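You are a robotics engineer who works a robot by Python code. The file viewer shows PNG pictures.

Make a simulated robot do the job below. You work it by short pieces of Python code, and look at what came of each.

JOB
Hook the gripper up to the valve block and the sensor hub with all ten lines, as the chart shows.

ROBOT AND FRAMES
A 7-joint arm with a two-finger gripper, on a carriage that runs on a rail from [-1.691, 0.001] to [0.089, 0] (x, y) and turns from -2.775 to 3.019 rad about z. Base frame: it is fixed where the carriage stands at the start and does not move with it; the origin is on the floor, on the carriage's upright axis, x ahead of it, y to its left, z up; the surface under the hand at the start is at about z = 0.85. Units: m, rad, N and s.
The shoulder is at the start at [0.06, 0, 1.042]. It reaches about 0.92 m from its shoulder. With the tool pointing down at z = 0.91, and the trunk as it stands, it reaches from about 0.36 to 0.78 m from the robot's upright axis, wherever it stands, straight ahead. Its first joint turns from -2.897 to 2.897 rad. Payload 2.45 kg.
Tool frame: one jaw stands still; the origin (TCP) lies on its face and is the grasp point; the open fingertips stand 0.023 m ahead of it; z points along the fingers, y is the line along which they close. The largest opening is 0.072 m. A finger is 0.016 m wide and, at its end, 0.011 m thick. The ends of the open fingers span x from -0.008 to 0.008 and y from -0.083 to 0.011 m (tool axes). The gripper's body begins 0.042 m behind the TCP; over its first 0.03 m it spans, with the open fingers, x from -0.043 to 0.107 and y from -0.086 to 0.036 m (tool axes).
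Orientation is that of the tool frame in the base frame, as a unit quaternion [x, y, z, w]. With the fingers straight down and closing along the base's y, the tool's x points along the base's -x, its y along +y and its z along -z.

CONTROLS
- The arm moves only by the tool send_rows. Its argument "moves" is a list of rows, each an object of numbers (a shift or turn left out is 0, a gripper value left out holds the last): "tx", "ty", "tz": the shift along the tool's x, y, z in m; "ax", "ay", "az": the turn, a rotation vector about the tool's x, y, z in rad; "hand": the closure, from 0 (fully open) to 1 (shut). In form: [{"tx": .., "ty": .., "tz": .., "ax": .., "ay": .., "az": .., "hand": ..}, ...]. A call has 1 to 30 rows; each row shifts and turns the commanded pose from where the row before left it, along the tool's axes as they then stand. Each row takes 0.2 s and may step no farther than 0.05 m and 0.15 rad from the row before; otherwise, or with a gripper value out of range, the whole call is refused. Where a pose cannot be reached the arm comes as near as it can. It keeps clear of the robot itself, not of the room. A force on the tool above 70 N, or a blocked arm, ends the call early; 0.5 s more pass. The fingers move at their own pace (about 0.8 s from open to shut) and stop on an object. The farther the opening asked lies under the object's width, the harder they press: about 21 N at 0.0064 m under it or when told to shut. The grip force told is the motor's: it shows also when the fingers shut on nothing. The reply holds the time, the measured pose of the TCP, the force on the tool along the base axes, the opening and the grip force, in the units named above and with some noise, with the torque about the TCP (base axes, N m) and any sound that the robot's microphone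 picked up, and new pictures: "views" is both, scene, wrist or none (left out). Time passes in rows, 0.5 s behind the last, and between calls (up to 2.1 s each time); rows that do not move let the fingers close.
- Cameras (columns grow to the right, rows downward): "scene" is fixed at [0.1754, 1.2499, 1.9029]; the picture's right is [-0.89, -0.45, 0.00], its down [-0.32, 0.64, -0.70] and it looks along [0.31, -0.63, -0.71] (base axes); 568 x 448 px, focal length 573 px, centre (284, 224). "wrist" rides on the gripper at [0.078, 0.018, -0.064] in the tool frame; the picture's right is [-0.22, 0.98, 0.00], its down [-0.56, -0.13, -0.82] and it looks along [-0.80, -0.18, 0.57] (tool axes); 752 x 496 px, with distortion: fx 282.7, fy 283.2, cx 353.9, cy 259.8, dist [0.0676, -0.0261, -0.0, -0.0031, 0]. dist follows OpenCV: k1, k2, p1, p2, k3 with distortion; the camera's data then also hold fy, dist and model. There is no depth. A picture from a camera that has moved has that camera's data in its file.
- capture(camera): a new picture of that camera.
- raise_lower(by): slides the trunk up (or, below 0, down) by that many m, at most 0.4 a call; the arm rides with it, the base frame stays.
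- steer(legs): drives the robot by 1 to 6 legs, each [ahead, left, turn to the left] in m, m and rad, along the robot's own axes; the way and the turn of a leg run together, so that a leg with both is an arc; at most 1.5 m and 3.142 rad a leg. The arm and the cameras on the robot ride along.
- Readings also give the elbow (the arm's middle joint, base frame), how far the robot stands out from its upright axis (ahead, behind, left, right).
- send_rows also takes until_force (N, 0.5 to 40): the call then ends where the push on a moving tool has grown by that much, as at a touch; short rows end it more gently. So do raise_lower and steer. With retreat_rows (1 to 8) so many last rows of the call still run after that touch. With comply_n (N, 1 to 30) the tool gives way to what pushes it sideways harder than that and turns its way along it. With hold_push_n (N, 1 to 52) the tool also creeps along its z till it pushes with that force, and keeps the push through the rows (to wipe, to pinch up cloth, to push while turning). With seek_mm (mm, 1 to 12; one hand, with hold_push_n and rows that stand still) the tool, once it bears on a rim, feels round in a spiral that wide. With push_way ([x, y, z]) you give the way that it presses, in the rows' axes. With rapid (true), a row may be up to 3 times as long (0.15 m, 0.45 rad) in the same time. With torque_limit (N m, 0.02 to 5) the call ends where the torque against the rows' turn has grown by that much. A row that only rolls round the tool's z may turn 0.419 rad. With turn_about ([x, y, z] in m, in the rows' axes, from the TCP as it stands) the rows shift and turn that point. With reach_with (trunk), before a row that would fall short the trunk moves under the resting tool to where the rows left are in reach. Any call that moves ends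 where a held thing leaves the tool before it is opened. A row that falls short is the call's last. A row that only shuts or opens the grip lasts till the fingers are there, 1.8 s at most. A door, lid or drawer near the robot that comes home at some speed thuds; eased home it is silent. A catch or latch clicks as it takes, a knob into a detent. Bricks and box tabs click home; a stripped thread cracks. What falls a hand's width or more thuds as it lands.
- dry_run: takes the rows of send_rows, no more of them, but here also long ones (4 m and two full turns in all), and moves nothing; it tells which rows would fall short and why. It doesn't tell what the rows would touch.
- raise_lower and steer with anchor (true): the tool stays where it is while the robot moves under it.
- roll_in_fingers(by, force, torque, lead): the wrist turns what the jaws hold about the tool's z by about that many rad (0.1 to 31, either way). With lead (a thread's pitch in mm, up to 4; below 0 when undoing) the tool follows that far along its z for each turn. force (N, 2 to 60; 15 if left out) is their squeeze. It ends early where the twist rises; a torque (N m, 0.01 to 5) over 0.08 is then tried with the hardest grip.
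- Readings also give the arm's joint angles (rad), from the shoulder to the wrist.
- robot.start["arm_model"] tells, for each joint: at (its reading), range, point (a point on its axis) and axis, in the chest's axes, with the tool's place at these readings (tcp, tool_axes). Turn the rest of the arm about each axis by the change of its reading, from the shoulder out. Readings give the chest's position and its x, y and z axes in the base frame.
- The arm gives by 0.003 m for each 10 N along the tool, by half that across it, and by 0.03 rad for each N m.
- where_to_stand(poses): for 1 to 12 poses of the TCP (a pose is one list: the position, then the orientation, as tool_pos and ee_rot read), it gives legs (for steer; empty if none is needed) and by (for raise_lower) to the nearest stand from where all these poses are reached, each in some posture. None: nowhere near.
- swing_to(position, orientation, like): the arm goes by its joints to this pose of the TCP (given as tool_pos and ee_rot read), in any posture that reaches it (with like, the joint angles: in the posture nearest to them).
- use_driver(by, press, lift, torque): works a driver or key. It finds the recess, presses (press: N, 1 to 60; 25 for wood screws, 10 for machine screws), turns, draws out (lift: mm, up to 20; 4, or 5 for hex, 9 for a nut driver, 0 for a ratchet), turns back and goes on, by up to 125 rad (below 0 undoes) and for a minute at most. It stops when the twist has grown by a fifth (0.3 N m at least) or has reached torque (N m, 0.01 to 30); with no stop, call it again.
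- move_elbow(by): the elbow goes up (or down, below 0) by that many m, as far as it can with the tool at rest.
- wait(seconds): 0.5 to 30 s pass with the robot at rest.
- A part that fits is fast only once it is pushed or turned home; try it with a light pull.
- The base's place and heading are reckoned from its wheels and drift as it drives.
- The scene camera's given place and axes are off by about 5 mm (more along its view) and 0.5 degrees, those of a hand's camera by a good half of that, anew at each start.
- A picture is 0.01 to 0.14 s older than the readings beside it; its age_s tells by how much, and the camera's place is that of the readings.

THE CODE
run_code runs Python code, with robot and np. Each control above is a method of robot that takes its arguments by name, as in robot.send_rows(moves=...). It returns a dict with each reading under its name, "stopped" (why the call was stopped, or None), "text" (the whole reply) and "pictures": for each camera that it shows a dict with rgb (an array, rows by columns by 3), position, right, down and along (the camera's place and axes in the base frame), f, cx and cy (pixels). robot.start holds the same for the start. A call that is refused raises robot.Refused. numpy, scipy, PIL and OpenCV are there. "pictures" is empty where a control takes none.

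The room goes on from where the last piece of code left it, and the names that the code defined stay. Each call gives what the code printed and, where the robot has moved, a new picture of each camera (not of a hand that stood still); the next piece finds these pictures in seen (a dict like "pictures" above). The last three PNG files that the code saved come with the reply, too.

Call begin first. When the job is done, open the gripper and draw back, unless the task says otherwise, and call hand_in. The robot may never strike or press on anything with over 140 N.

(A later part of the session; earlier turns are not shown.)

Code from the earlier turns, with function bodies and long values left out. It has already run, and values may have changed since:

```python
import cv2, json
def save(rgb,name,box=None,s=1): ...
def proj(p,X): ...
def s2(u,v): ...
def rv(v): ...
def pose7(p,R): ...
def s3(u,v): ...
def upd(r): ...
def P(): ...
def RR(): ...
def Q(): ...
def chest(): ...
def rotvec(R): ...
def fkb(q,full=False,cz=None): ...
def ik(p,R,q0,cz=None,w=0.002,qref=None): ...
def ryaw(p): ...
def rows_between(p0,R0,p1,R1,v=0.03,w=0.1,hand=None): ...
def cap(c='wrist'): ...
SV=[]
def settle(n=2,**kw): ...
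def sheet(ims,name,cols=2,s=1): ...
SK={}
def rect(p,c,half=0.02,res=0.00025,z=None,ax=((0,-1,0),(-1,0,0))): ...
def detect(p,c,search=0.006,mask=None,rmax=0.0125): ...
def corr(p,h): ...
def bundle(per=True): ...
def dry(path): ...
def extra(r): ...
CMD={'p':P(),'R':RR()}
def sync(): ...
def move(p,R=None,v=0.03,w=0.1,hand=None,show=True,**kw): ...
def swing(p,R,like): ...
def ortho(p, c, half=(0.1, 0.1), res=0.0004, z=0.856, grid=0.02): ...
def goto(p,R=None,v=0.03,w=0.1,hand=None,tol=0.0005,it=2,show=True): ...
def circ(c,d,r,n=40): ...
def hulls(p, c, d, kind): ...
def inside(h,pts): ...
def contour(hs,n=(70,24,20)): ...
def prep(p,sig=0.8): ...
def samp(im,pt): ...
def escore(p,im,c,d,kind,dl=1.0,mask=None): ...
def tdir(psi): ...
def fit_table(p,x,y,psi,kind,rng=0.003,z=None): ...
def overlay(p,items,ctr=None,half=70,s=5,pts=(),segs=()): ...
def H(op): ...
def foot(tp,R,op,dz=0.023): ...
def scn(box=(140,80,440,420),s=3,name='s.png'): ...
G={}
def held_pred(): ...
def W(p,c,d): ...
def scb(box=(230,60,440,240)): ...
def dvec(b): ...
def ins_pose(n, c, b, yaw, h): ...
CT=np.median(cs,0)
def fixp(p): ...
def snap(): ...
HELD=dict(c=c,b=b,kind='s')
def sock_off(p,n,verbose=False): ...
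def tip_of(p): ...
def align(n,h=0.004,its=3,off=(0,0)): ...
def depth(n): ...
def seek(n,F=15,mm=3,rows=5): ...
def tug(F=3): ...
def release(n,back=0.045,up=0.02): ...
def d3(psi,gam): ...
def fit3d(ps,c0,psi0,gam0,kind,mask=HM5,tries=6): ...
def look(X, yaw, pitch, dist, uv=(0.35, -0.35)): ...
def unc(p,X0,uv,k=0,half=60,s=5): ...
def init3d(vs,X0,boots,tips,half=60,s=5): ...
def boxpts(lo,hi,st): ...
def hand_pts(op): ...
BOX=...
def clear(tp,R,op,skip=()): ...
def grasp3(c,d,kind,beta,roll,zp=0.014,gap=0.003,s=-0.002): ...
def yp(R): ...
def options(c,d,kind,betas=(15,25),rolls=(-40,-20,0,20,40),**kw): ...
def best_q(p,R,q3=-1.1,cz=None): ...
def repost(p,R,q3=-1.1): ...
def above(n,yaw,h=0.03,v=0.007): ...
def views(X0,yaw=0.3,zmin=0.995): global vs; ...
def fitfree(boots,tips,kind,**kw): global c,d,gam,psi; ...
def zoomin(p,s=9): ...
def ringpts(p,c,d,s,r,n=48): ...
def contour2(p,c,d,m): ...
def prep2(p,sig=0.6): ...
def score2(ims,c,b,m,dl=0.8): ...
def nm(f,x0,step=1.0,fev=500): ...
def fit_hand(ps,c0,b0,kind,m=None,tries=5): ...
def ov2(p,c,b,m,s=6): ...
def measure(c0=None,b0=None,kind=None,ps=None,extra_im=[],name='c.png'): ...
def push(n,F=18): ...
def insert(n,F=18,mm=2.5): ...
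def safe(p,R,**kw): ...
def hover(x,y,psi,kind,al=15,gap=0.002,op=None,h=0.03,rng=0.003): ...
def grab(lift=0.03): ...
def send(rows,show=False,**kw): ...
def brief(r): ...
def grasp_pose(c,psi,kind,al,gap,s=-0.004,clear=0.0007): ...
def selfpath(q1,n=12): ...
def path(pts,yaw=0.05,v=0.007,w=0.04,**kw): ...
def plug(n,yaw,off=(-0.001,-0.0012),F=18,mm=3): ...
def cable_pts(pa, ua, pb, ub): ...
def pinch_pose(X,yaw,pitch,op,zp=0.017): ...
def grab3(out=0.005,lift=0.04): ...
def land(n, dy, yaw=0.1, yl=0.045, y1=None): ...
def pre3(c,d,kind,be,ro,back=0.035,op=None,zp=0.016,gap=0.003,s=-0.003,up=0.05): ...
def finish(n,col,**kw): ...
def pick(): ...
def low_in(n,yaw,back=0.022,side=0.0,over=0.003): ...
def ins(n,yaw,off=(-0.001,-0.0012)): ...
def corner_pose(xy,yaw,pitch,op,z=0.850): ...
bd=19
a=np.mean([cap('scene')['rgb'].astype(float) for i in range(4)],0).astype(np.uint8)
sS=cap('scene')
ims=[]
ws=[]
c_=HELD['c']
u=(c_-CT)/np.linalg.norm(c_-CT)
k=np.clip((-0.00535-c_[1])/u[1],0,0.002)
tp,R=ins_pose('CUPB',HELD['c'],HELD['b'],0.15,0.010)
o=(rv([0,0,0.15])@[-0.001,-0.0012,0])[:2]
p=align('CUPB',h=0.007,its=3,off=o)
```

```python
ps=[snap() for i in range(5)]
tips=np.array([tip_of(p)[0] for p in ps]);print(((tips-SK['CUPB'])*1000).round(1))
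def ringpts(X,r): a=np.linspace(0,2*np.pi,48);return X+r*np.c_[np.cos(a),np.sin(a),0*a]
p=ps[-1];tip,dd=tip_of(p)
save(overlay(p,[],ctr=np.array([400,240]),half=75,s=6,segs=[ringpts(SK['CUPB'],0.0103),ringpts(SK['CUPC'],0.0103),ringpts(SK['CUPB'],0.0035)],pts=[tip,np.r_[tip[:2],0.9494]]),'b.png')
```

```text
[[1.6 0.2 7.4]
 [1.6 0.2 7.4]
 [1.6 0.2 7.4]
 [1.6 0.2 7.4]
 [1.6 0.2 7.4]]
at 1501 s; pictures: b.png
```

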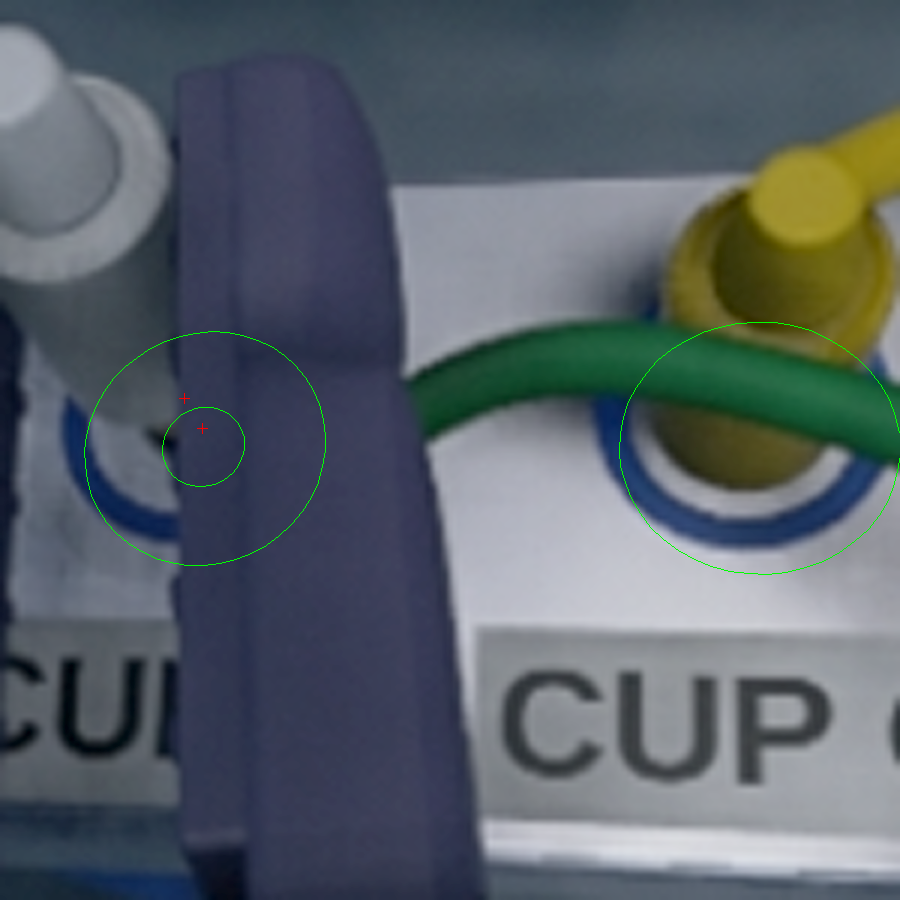

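```python
G['dl']=np.zeros(3)
move(CMD['p']+[0,0.0004,0],v=0.002,show=False)
for i in range(5):
    r=move(CMD['p']+[0,0,-0.002],v=0.001,until_force=3,show=False);d_=depth('CUPB')
    if r['stopped']:break
if d_>-0.001:
    t,d_=push('CUPB',9)
    if 'snap' not in t and d_>0.002: t,d_=push('CUPB',18)
    print('snap' in t,d_)
save(SV[-1]['rgb'],'b.png',(250,160,480,330),4)
```

```text
tip rel mm [-0.1 -1.7  6.2] F [0.4, -0.7, 0.2] op 0.0129
   tip rel mm [-0.6 -0.4  2.8] F [0.5, 0.2, -0.1] op 0.0129
   tip rel mm [ 0.1 -1.4  2.1] F [1.7, 0.8, 0.5] op 0.0129
   >> stopped in row 3: force guard
   tip rel mm [-0.2 -0.5  0.1] F [1.2, 0.4, 0.9] op 0.0129
   >> stopped in row 9: force guard
   tip rel mm [ 0.4 -0.6 -4.6] F [0.9, -0.2, 0.7] op 0.0129
   >> heard: snap
   tip rel mm [ 1.3 -0.3 -9.3] F [0.7, 0.6, 17.6] op 0.0129
True 0.009334397646918902
at 1511 s; pictures: scene, wrist, b.png
```

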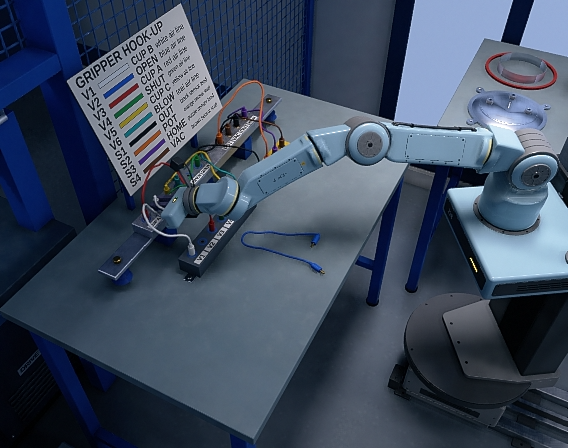

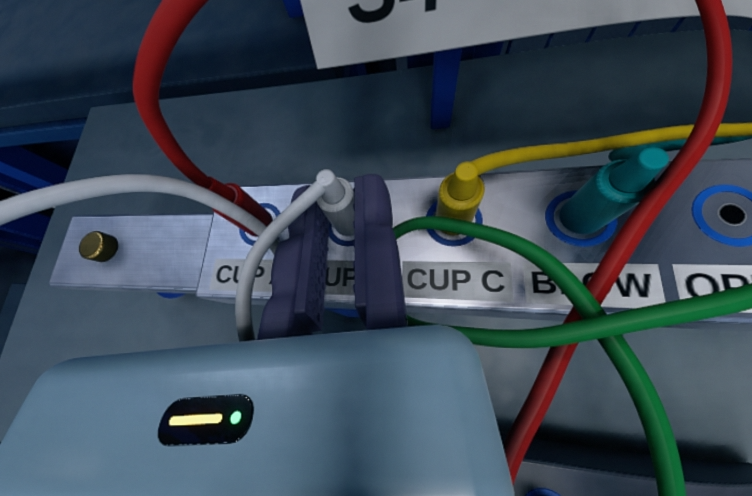

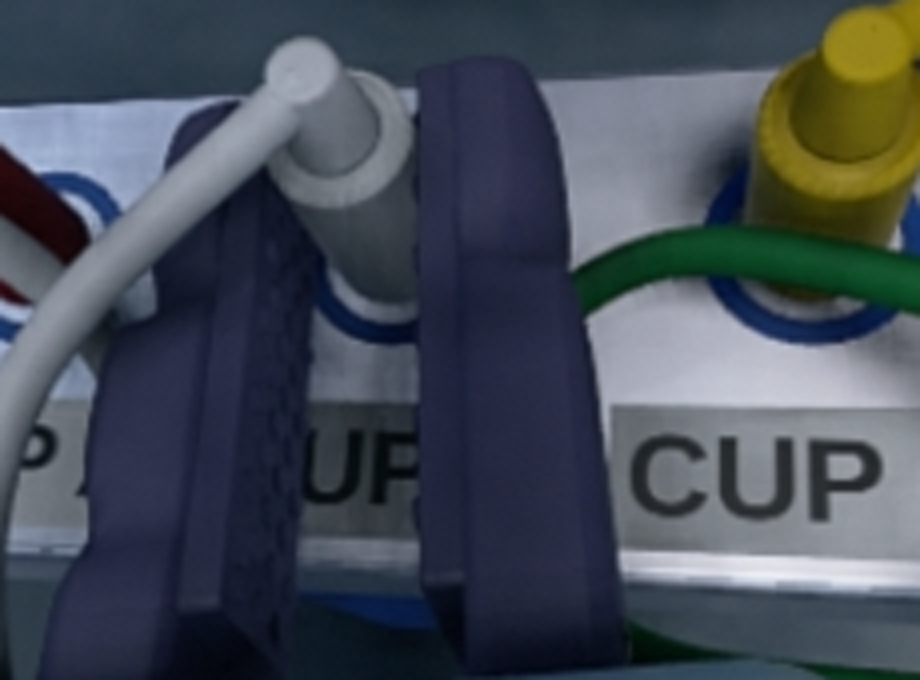

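```python
finish('CUPB','white',back=0.055,up=0.005)
save(cap('scene')['rgb'],'a.png',(110,130,300,320),4)
```

```text
eased [1.0, -2.4, 2.3]
   >> stopped in row 5: force guard
   tug: rose mm 0.2 F [-0.4, -0.8, -2.3] held
p [0.8193, 0.4769, 0.9957] F [1.3, -1.0, 0.2] op 0.0195 q [ 0.11  1.11  0.46  1.1   1.25 -0.87  2.23] 
   err mm [-1.2  0.5  0.4] rot [0. 0. 0.]
at 1519 s; pictures: scene, wrist, a.png
```

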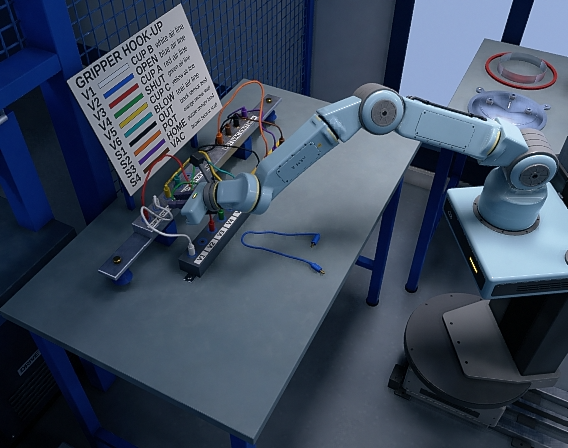

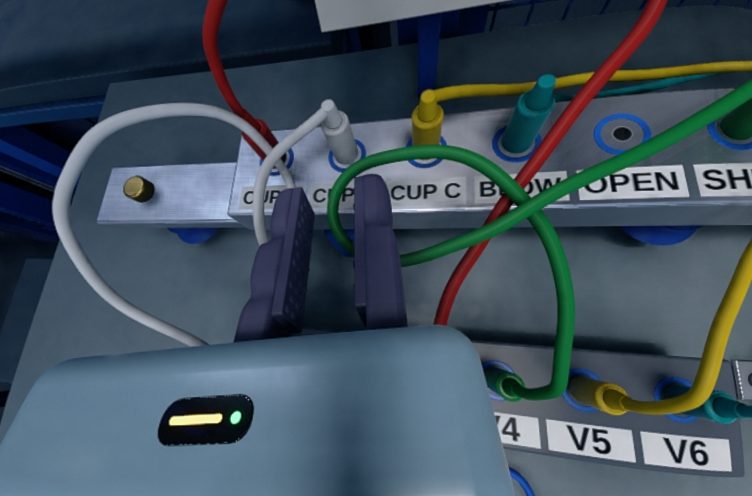

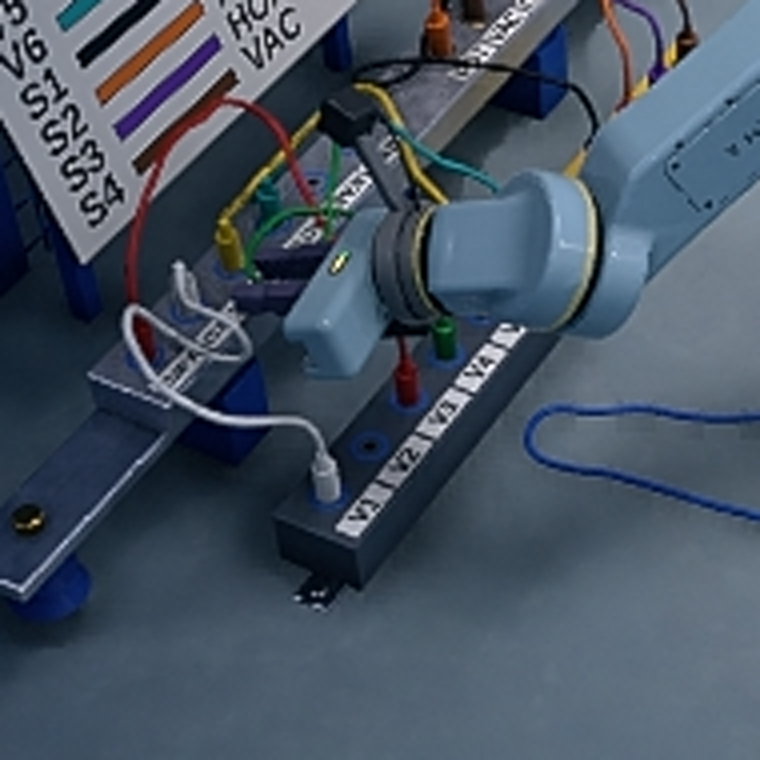

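```python
path([([0.76,0.47,1.03],22,0.15),([0.66,0.44,1.04],35,0.15),([0.57,0.39,0.98],56,0.1)],v=0.01,until_force=4)
send([dict(hand=H(0.05))]);pb=snap()
save(ortho(pb,(0.56,0.40),(0.12,0.10),0.0003),'a.png')
```

```text
>> stopped in row 5: force guard
PATH HALTED at [0.66, 0.44, 1.04]
p [0.7248, 0.4558, 1.0318] F [3.8, -2.1, -1.0] op 0.0195 q [ 0.12  0.85  0.48  1.5   1.4  -0.95  2.32] STOPPED
at 1525 s; pictures: scene, wrist, a.png
```

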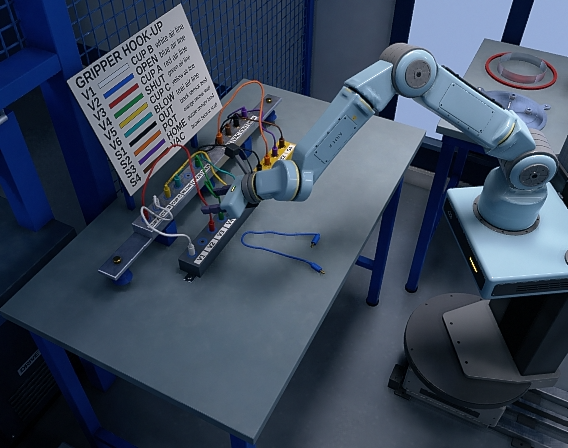

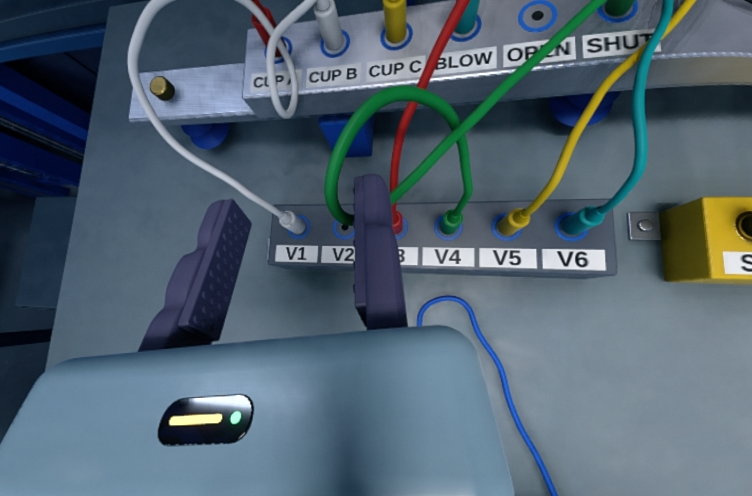

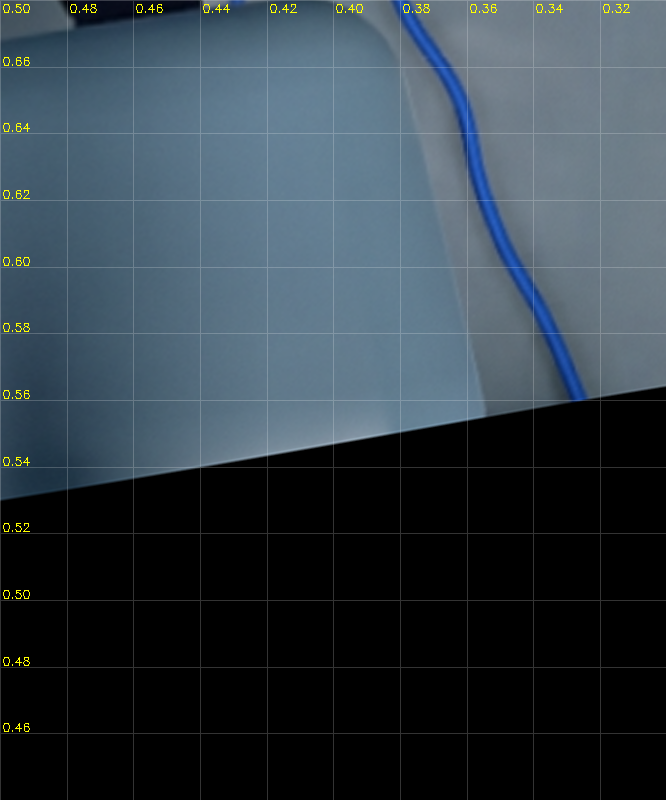

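```python
save(pb['rgb'],'b.png',(280,60,500,330),4)
a=cap('scene')['rgb'];save(a,'a.png',(170,150,270,250),8)
r=move(CMD['p']+[0.012,-0.006,0],v=0.003,until_force=4)
```

```text
p [0.7347, 0.4529, 1.0329] F [-0.2, 0.9, 0.2] op 0.0497 q [ 0.13  0.86  0.48  1.48  1.39 -0.92  2.29] 
   err mm [-2.1  3.1  1.1] rot [ 0.009  0.    -0.004]
at 1527 s; pictures: scene, wrist, b.png, a.png
```

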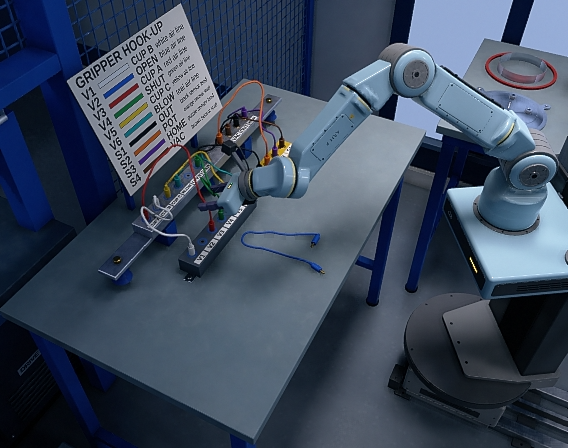

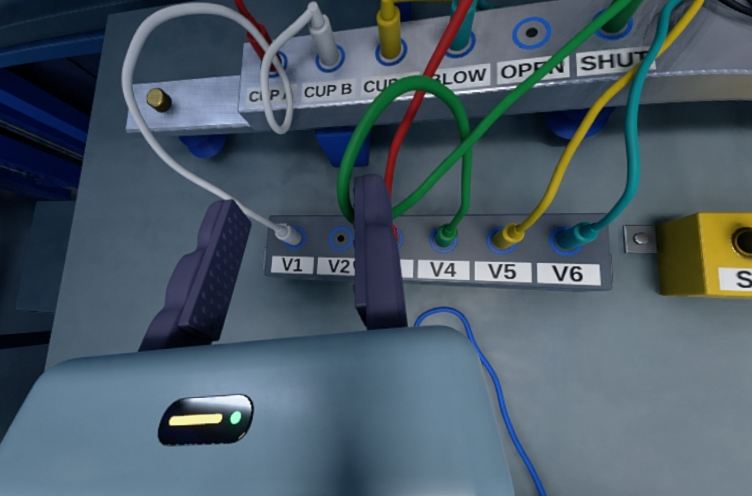

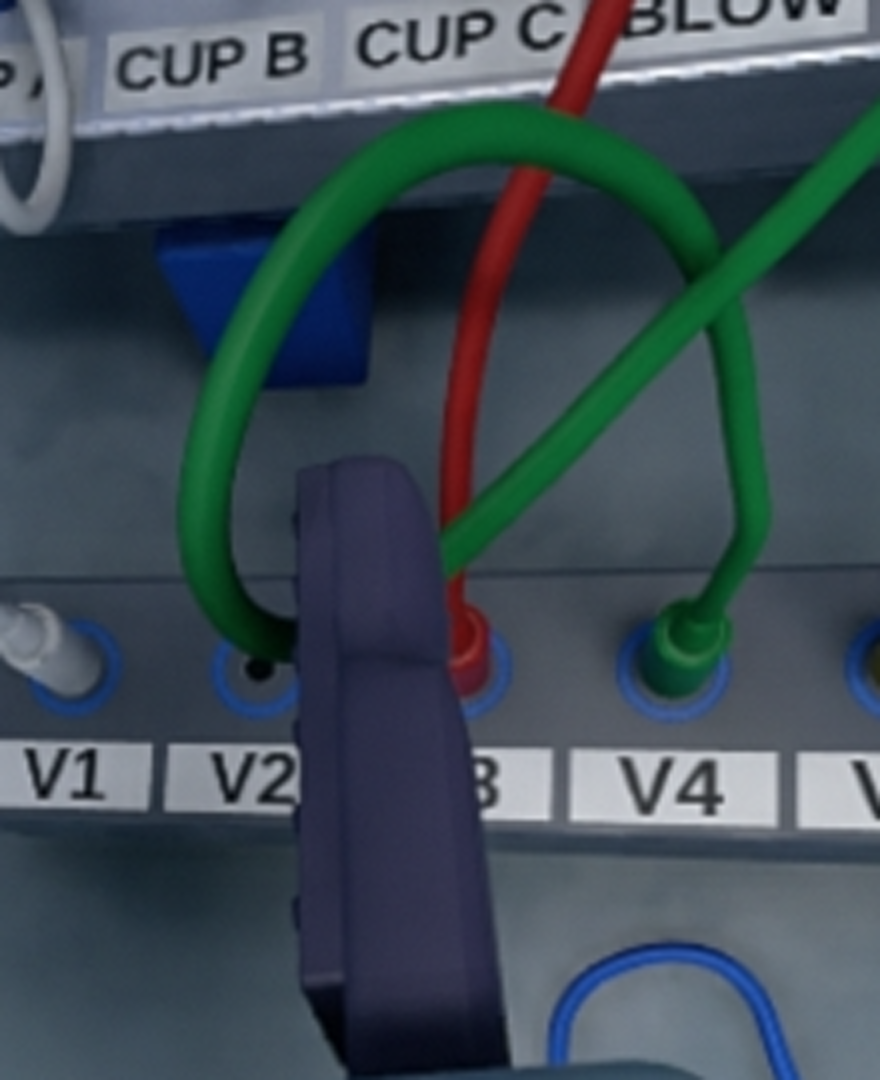

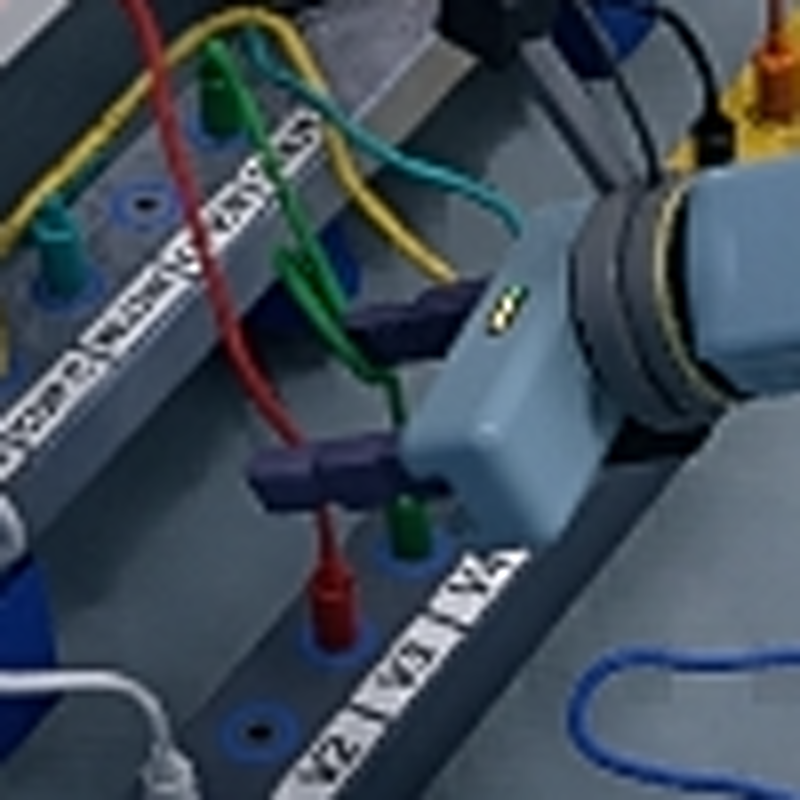

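```python
ims=[];ws=[]
for pt in [([0.765,0.43,1.05],10,0.15),([0.785,0.41,1.10],0,0.15),([0.785,0.40,1.14],0,0.15)]:
    ok=path([pt],v=0.004,until_force=2.5);ims.append(scb((130,100,280,250)));ws.append(cv2.resize(snap()['rgb'],(500,330)))
    if not ok:break
sheet([cv2.resize(i,None,fx=3.3,fy=3.3,interpolation=cv2.INTER_CUBIC) for i in ims],'a.png',cols=3)
sheet(ws,'b.png',cols=3)
```

```text
p [0.7639, 0.4341, 1.0511] F [0.1, -0.2, 0.2] op 0.0497 q [ 0.15  0.89  0.43  1.51  1.05 -1.1   2.66] 
p [0.7843, 0.4136, 1.1009] F [-0.1, -0.3, -0.2] op 0.0497 q [ 0.18  0.86  0.41  1.5   0.92 -1.18  2.77] 
p [0.7846, 0.4052, 1.1419] F [-0.3, 0.1, -0.2] op 0.0497 q [ 0.2   0.79  0.41  1.5   0.94 -1.1   2.7 ]
at 1535 s; pictures: scene, wrist, a.png, b.png
```

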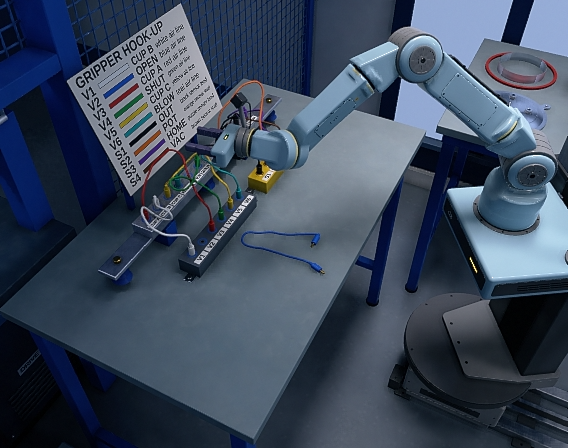

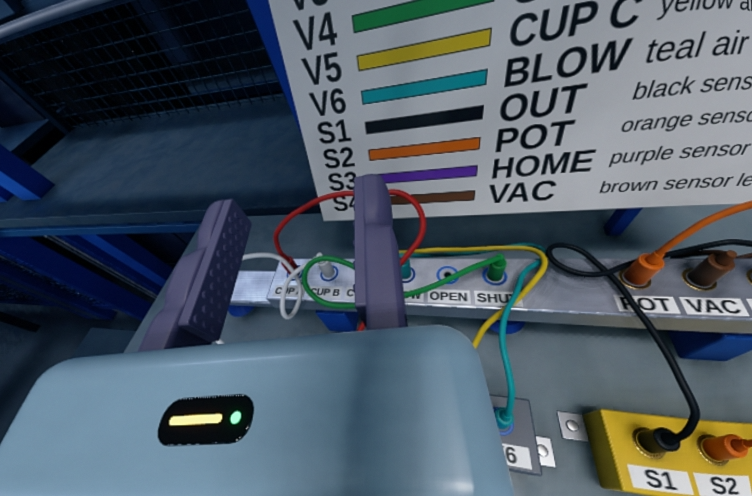

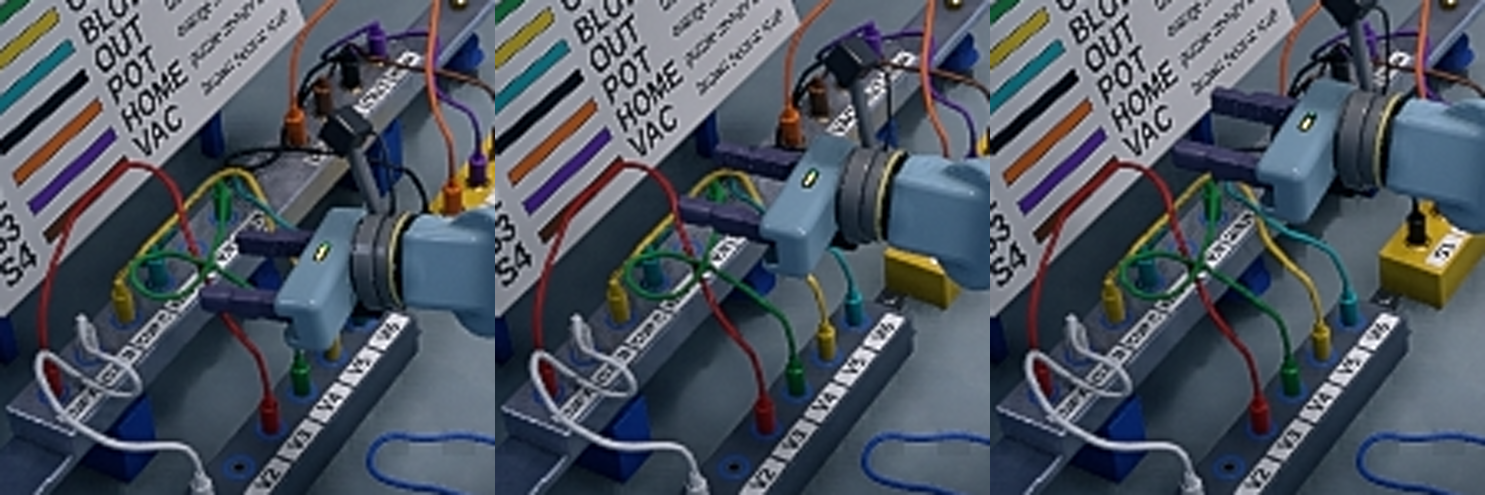

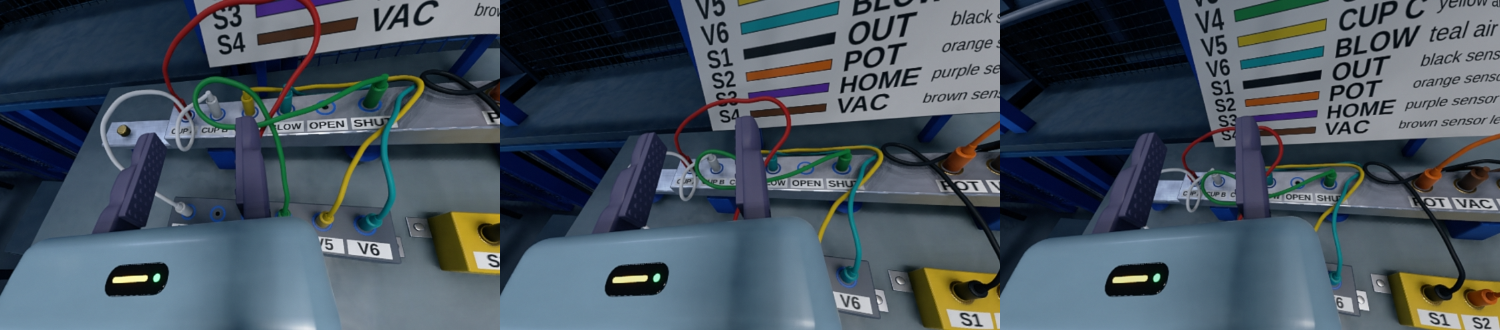

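```python
path([([0.66,0.41,1.13],15,0.15),([0.56,0.385,0.98],56,0.1)],v=0.012,until_force=4)
pb=snap()
save(ortho(pb,(0.56,0.40),(0.12,0.10),0.0003),'a.png')
```

```text
p [0.5606, 0.3875, 0.9803] F [0.4, 0.8, 0.7] op 0.0497 q [ 0.19  0.63  0.57  1.95  1.9  -0.8   2.12]
at 1548 s; pictures: scene, wrist, a.png
```

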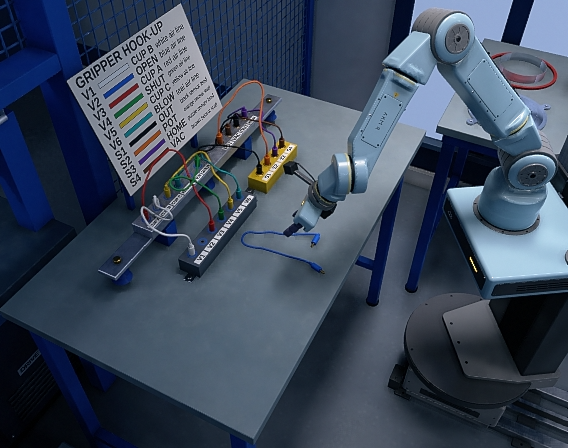

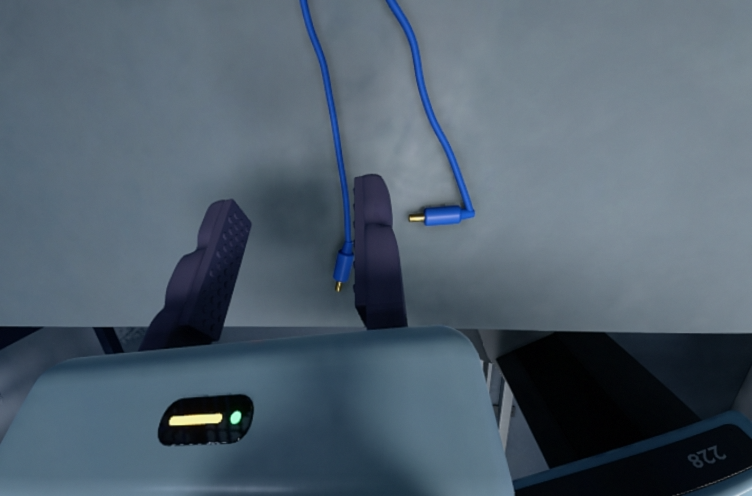

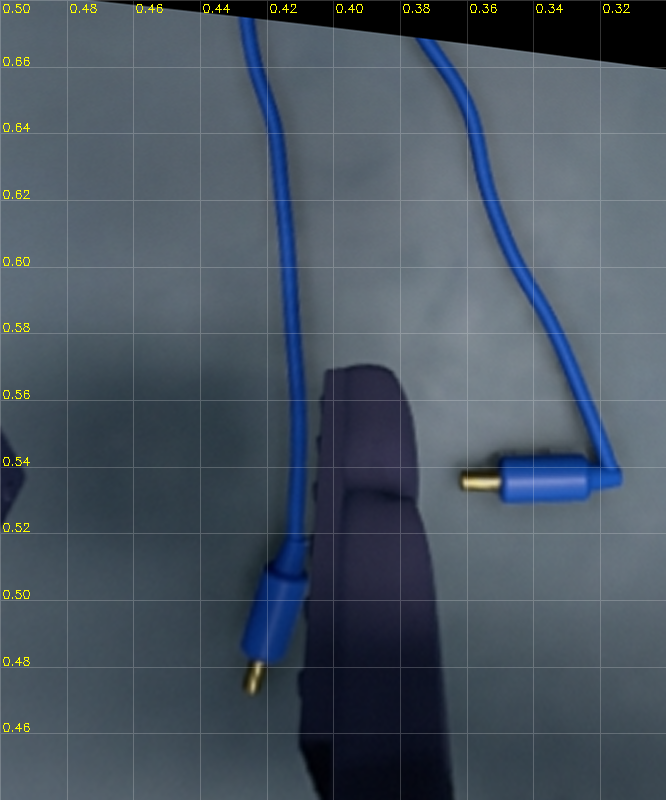

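```python
f=fit_table(pb,0.496,0.418,-0.3,'a',rng=0.004);print(f)
if f[2]>3: hover(f[0][0],f[0][1],f[1],'a',al=17)
```

```text
(array([0.4973, 0.4178, 0.8565]), np.float64(-0.31891512553117746), np.float64(7.293773651123047))
fit [0.4978 0.4179 0.8565] -17.1 score 7.1 shift [0.5 0.1] q [ 0.567  1.141  1.164  1.712  2.656 -1.262  2.072]
at 1553 s; pictures: scene, wrist, a.png
```

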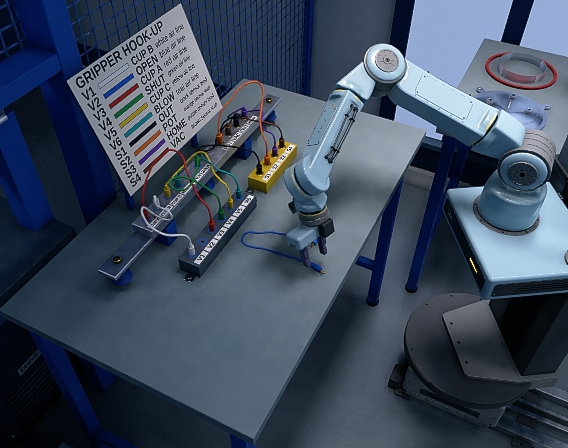

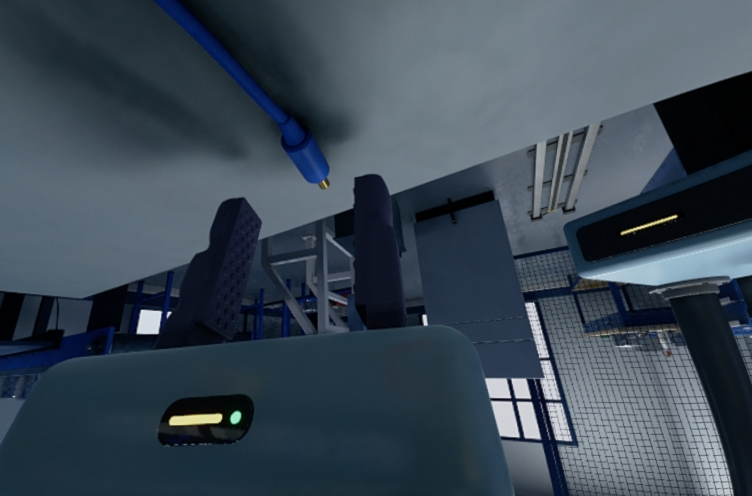

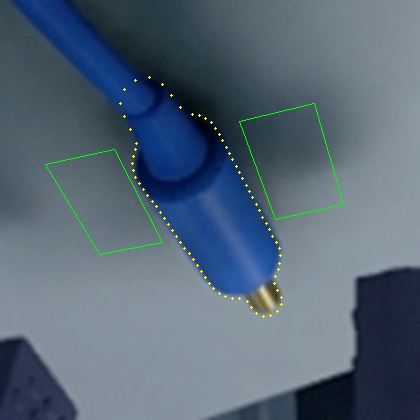

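```python
if pick():
    ok=path([([0.51,0.42,1.0],90,-0.2),([0.52,0.43,1.13],74,0.0),([0.53,0.45,1.26],61,0.05),([0.55,0.47,1.26],59,0.05)],v=0.012,w=0.06)
    robot.wait(seconds=2);p0=snap();s0=cap('scene')
    save(s0['rgb'],'a.png',(170,90,350,300),4)
```

```text
>> stopped in row 8: force guard
touch dz mm -0.6 xy err [-0.1  0.4]
opening 0.0128 21.0
Traceback (most recent call last):
  File "code58", line 39, in <lambda>
    o=nm(lambda u:f(u,A,1.5),u0,1.0,120);o=nm(lambda u:f(u,Bm,0.8),o.x,0.4,200);res.append((o.fun,o.x))
                  ~^^^^^^^^^
  File "code58", line 35, in f
    c,b=un(u);return -score2(ims,c,b,m,dl)+0.05*((c[1]-y0)/0.0005)**2
                      ~~~~~~^^^^^^^^^^^^^^
  File "code58", line 24, in score2
    pt,nr=contour2(PC,c,dvec(b),m);k=samp(FMf,pt)<0.3;pt,nr=pt[k],nr[k]
          ~~~~~~~~^^^^^^^^^^^^^^^^
  File "code58", line 9, in contour2
    r0,n0=ringpts(p,c,d,m['s0'],m['R']);r1,n1=ringpts(p,c,d,m['s1'],m['R']);r2,_=ringpts(p,c,d,m['s1']+0.001,m['R']-0.001)
          ~~~~~~~^^^^^^^^^^^^^^^^^^^^^^
TypeError: ringpts() takes 2 positional arguments but 5 were given
at 1559 s; pictures: scene, wrist
```

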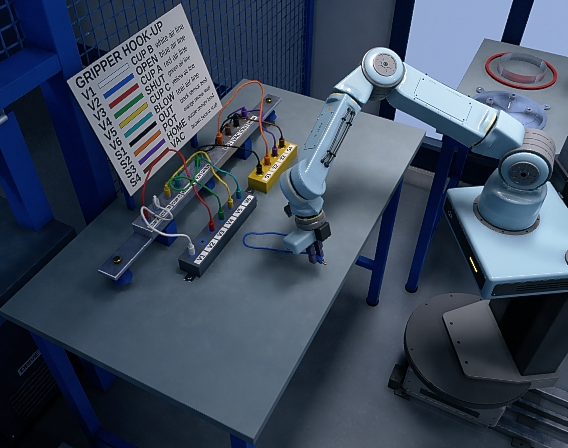

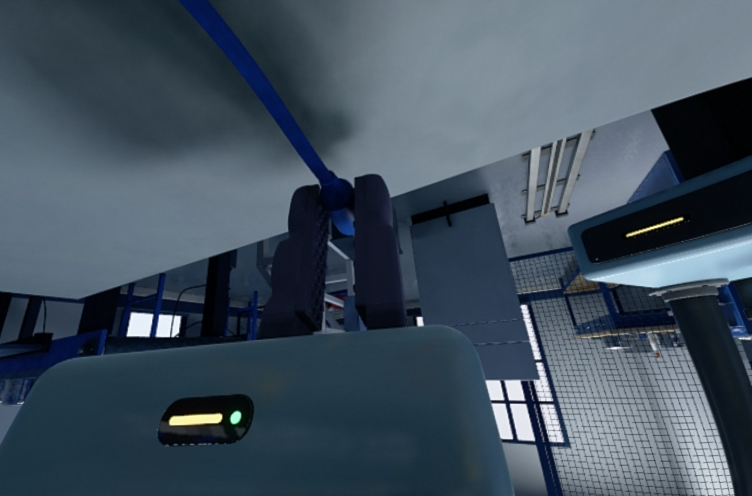

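```python
import linecache,ast
src=''.join(linecache.getlines('code58'))
fd=[n for n in ast.parse(src).body if isinstance(n,ast.FunctionDef) and n.name=='ringpts']
print(ast.get_source_segment(src,fd[0]))
circ=ringpts
exec(ast.get_source_segment(src,fd[0]),globals())
c_,d_=held_pred();c_[1]+=0.0011;G['b_table']=np.arcsin(d_[2]);measure(c_+[0.002,0,-0.002],G['b_table'],'a')
```

```text
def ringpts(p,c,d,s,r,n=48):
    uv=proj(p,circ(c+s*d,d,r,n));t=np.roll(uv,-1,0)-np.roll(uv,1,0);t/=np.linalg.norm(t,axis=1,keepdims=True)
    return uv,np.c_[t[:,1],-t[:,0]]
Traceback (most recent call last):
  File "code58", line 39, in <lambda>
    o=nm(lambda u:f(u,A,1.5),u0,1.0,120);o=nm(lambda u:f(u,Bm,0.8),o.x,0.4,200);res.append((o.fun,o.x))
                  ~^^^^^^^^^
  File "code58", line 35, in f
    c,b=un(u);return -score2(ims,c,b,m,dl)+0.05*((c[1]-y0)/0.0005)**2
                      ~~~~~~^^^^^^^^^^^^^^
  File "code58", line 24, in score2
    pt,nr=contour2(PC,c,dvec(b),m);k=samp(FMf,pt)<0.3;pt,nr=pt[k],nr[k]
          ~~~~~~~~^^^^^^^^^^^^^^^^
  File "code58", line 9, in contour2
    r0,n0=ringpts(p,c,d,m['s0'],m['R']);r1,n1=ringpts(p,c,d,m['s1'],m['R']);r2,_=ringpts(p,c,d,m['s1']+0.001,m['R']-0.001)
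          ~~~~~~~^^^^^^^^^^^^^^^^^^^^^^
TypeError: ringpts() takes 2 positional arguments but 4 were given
at 1559 s; pictures: none, as the robot has not moved
```

```python
def restore(name,upto=80):
    got=None
    for i in range(1,upto):
        s=''.join(linecache.getlines('code%d'%i))
        if not s: continue
        try: tr=ast.parse(s)
        except Exception: continue
        for n in tr.body:
            if isinstance(n,ast.FunctionDef) and n.name==name: got=(i,ast.get_source_segment(s,n))
    print(got);exec(got[1],globals())
restore('circ');restore('ringpts')
c_,d_=held_pred();c_[1]+=0.0011;G['b_table']=np.arcsin(d_[2]);measure(c_+[0.002,0,-0.002],G['b_table'],'a')
```

```text
(18, 'def circ(c,d,r,n=40):\n    a=np.cross(d,[0.13,0.21,0.97] if abs(d[2])<0.8 else [1,0,0]);a/=np.linalg.norm(a);b=np.cross(d,a);t=np.arange(n)*2*np.pi/n\n    return c+r*(np.cos(t)[:,None]*a+np.sin(t)[:,None]*b)')
(58, 'def ringpts(p,c,d,s,r,n=48):\n    uv=proj(p,circ(c+s*d,d,r,n));t=np.roll(uv,-1,0)-np.roll(uv,1,0);t/=np.linalg.norm(t,axis=1,keepdims=True)\n    return uv,np.c_[t[:,1],-t[:,0]]')
in hand [-3.7 -5.7 17.9] 17.9 score 4.54 prior [-1.8 -5.3 18.4] 16.9 tip [-27.5  -5.7  25.6]
at 1559 s; pictures: c.png
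```

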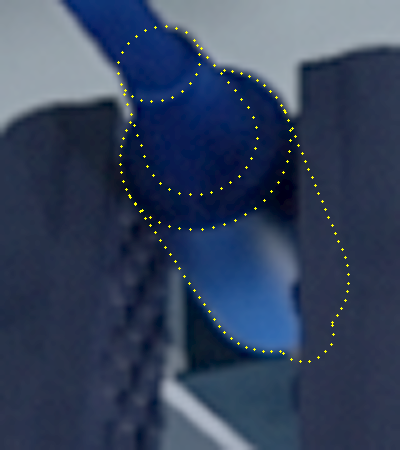

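```python
ok=path([([0.51,0.42,1.0],90,-0.2),([0.52,0.43,1.13],74,0.0),([0.53,0.45,1.26],61,0.05),([0.55,0.47,1.26],59,0.05)],v=0.012,w=0.06)
robot.wait(seconds=2);p0=snap();s0=cap('scene')
save(s0['rgb'],'a.png',(170,90,350,300),4)
```

```text
p [0.5479, 0.4679, 1.2594] F [-0.4, 0.4, -0.8] op 0.0128 q [ 0.24  0.65  1.16  1.18  2.59 -1.82  1.89]
at 1571 s; pictures: scene, wrist, a.png
```

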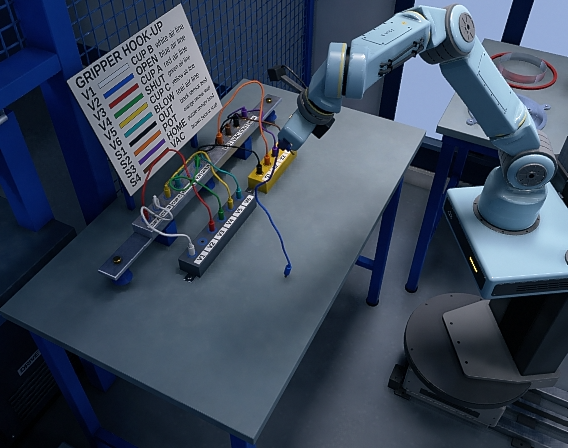

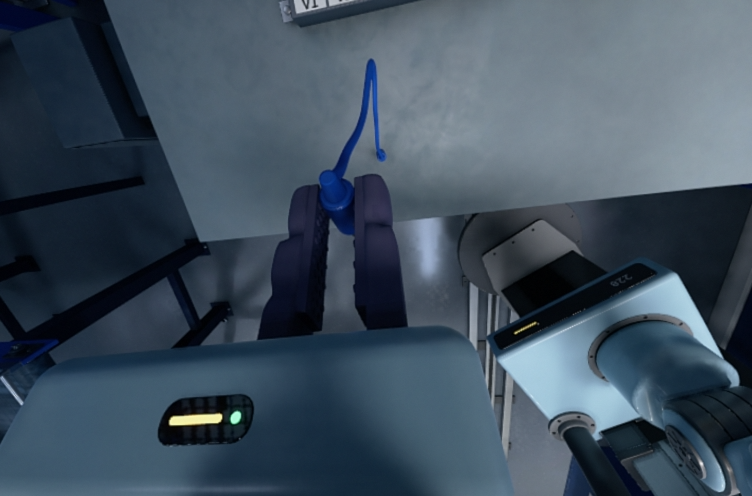

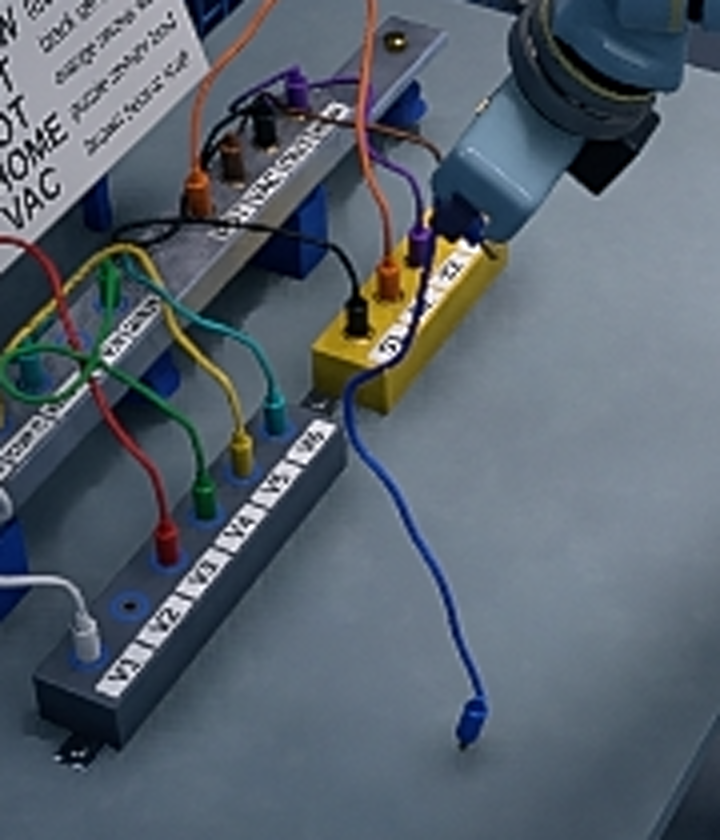

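```python
ims=[];ws=[]
path([([0.53,0.45,1.275],59,0.05),([0.51,0.29,1.275],57,0.05)],v=0.012,until_force=4);robot.wait(seconds=1.5)
for pt in [([0.53,0.31,1.21],57,0.05),([0.545,0.38,1.10],55,0.05),([0.56,0.45,0.98],48,0.05)]:
    ok=path([pt],v=0.007,until_force=4);ims.append(scb((180,100,380,310)))
    if not ok:break
sheet([cv2.resize(i,None,fx=2.5,fy=2.5,interpolation=cv2.INTER_CUBIC) for i in ims],'a.png',cols=3)
```

```text
p [0.5076, 0.2898, 1.2754] F [-0.7, 0.4, -0.4] op 0.0128 q [ 1.18  0.37  1.72  1.74  2.66 -1.48  1.69] 
p [0.5306, 0.3092, 1.2096] F [-0.4, -0.2, -0.8] op 0.0128 q [ 0.96  0.44  1.51  1.83  2.48 -1.35  1.78] 
p [0.5432, 0.3782, 1.0993] F [0.3, 0.3, -0.1] op 0.0128 q [ 0.56  0.62  1.19  1.87  2.17 -1.31  2.1 ] 
p [0.5595, 0.4496, 0.9809] F [0.6, 0.1, 0.1] op 0.0128 q [ 0.27  0.89  0.96  1.81  1.82 -1.38  2.45]
at 1599 s; pictures: scene, wrist, a.png
```

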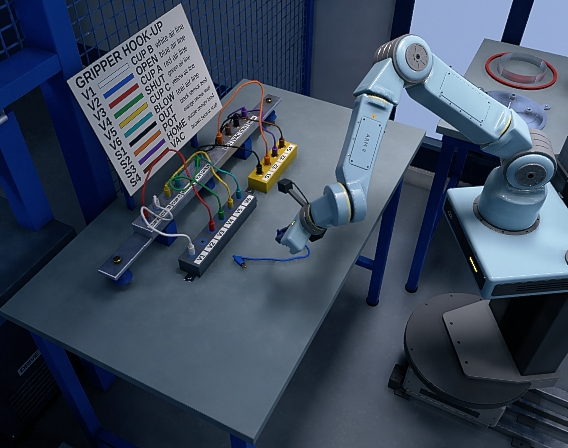

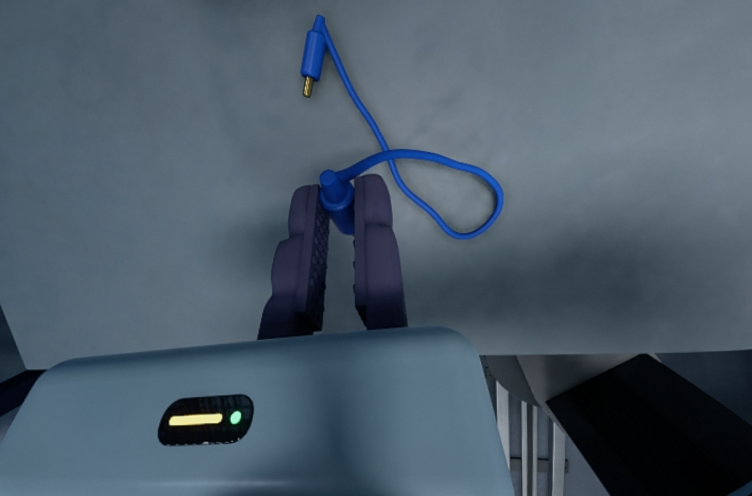

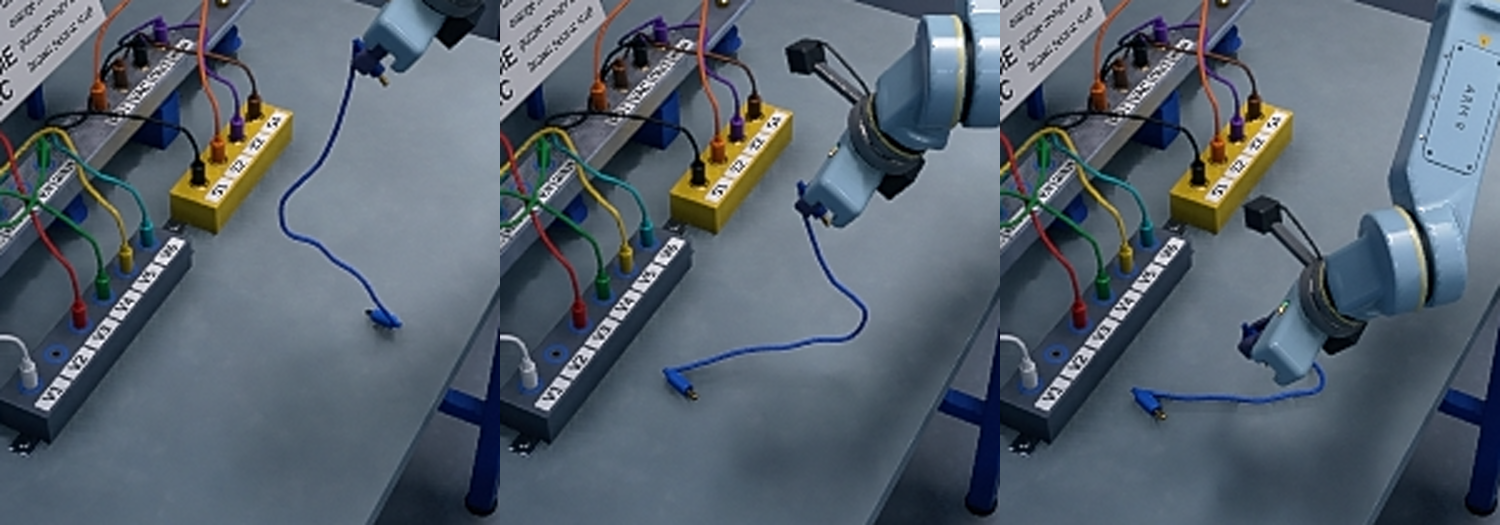

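```python
ims=[];ws=[]
for pt in [([0.62,0.48,0.965],30,0.15),([0.69,0.49,0.965],18,0.15)]:
    ok=path([pt],v=0.005,until_force=3);ims.append(scb((160,170,360,320)));ws.append(cv2.resize(snap()['rgb'],(500,330)))
    if not ok:break
measure(ps=[p0])
sheet([cv2.resize(i,None,fx=2.5,fy=2.5,interpolation=cv2.INTER_CUBIC) for i in ims],'a.png',cols=2)
sheet(ws,'b.png',cols=2)
```

```text
p [0.6183, 0.4793, 0.9654] F [-0.7, 0.0, -0.4] op 0.0128 q [ 0.21  0.99  0.84  1.73  1.41 -1.42  2.58] 
p [0.6893, 0.491, 0.9658] F [0.3, 0.6, 0.2] op 0.0128 q [ 0.2   1.1   0.78  1.56  1.18 -1.44  2.61] 
in hand [-3.1 -5.4 17.5] 18.1 score 5.02 prior [-3.7 -5.7 17.9] 17.9 tip [-26.8  -5.4  25.3]
at 1606 s; pictures: scene, wrist, c.png, a.png, b.png
```

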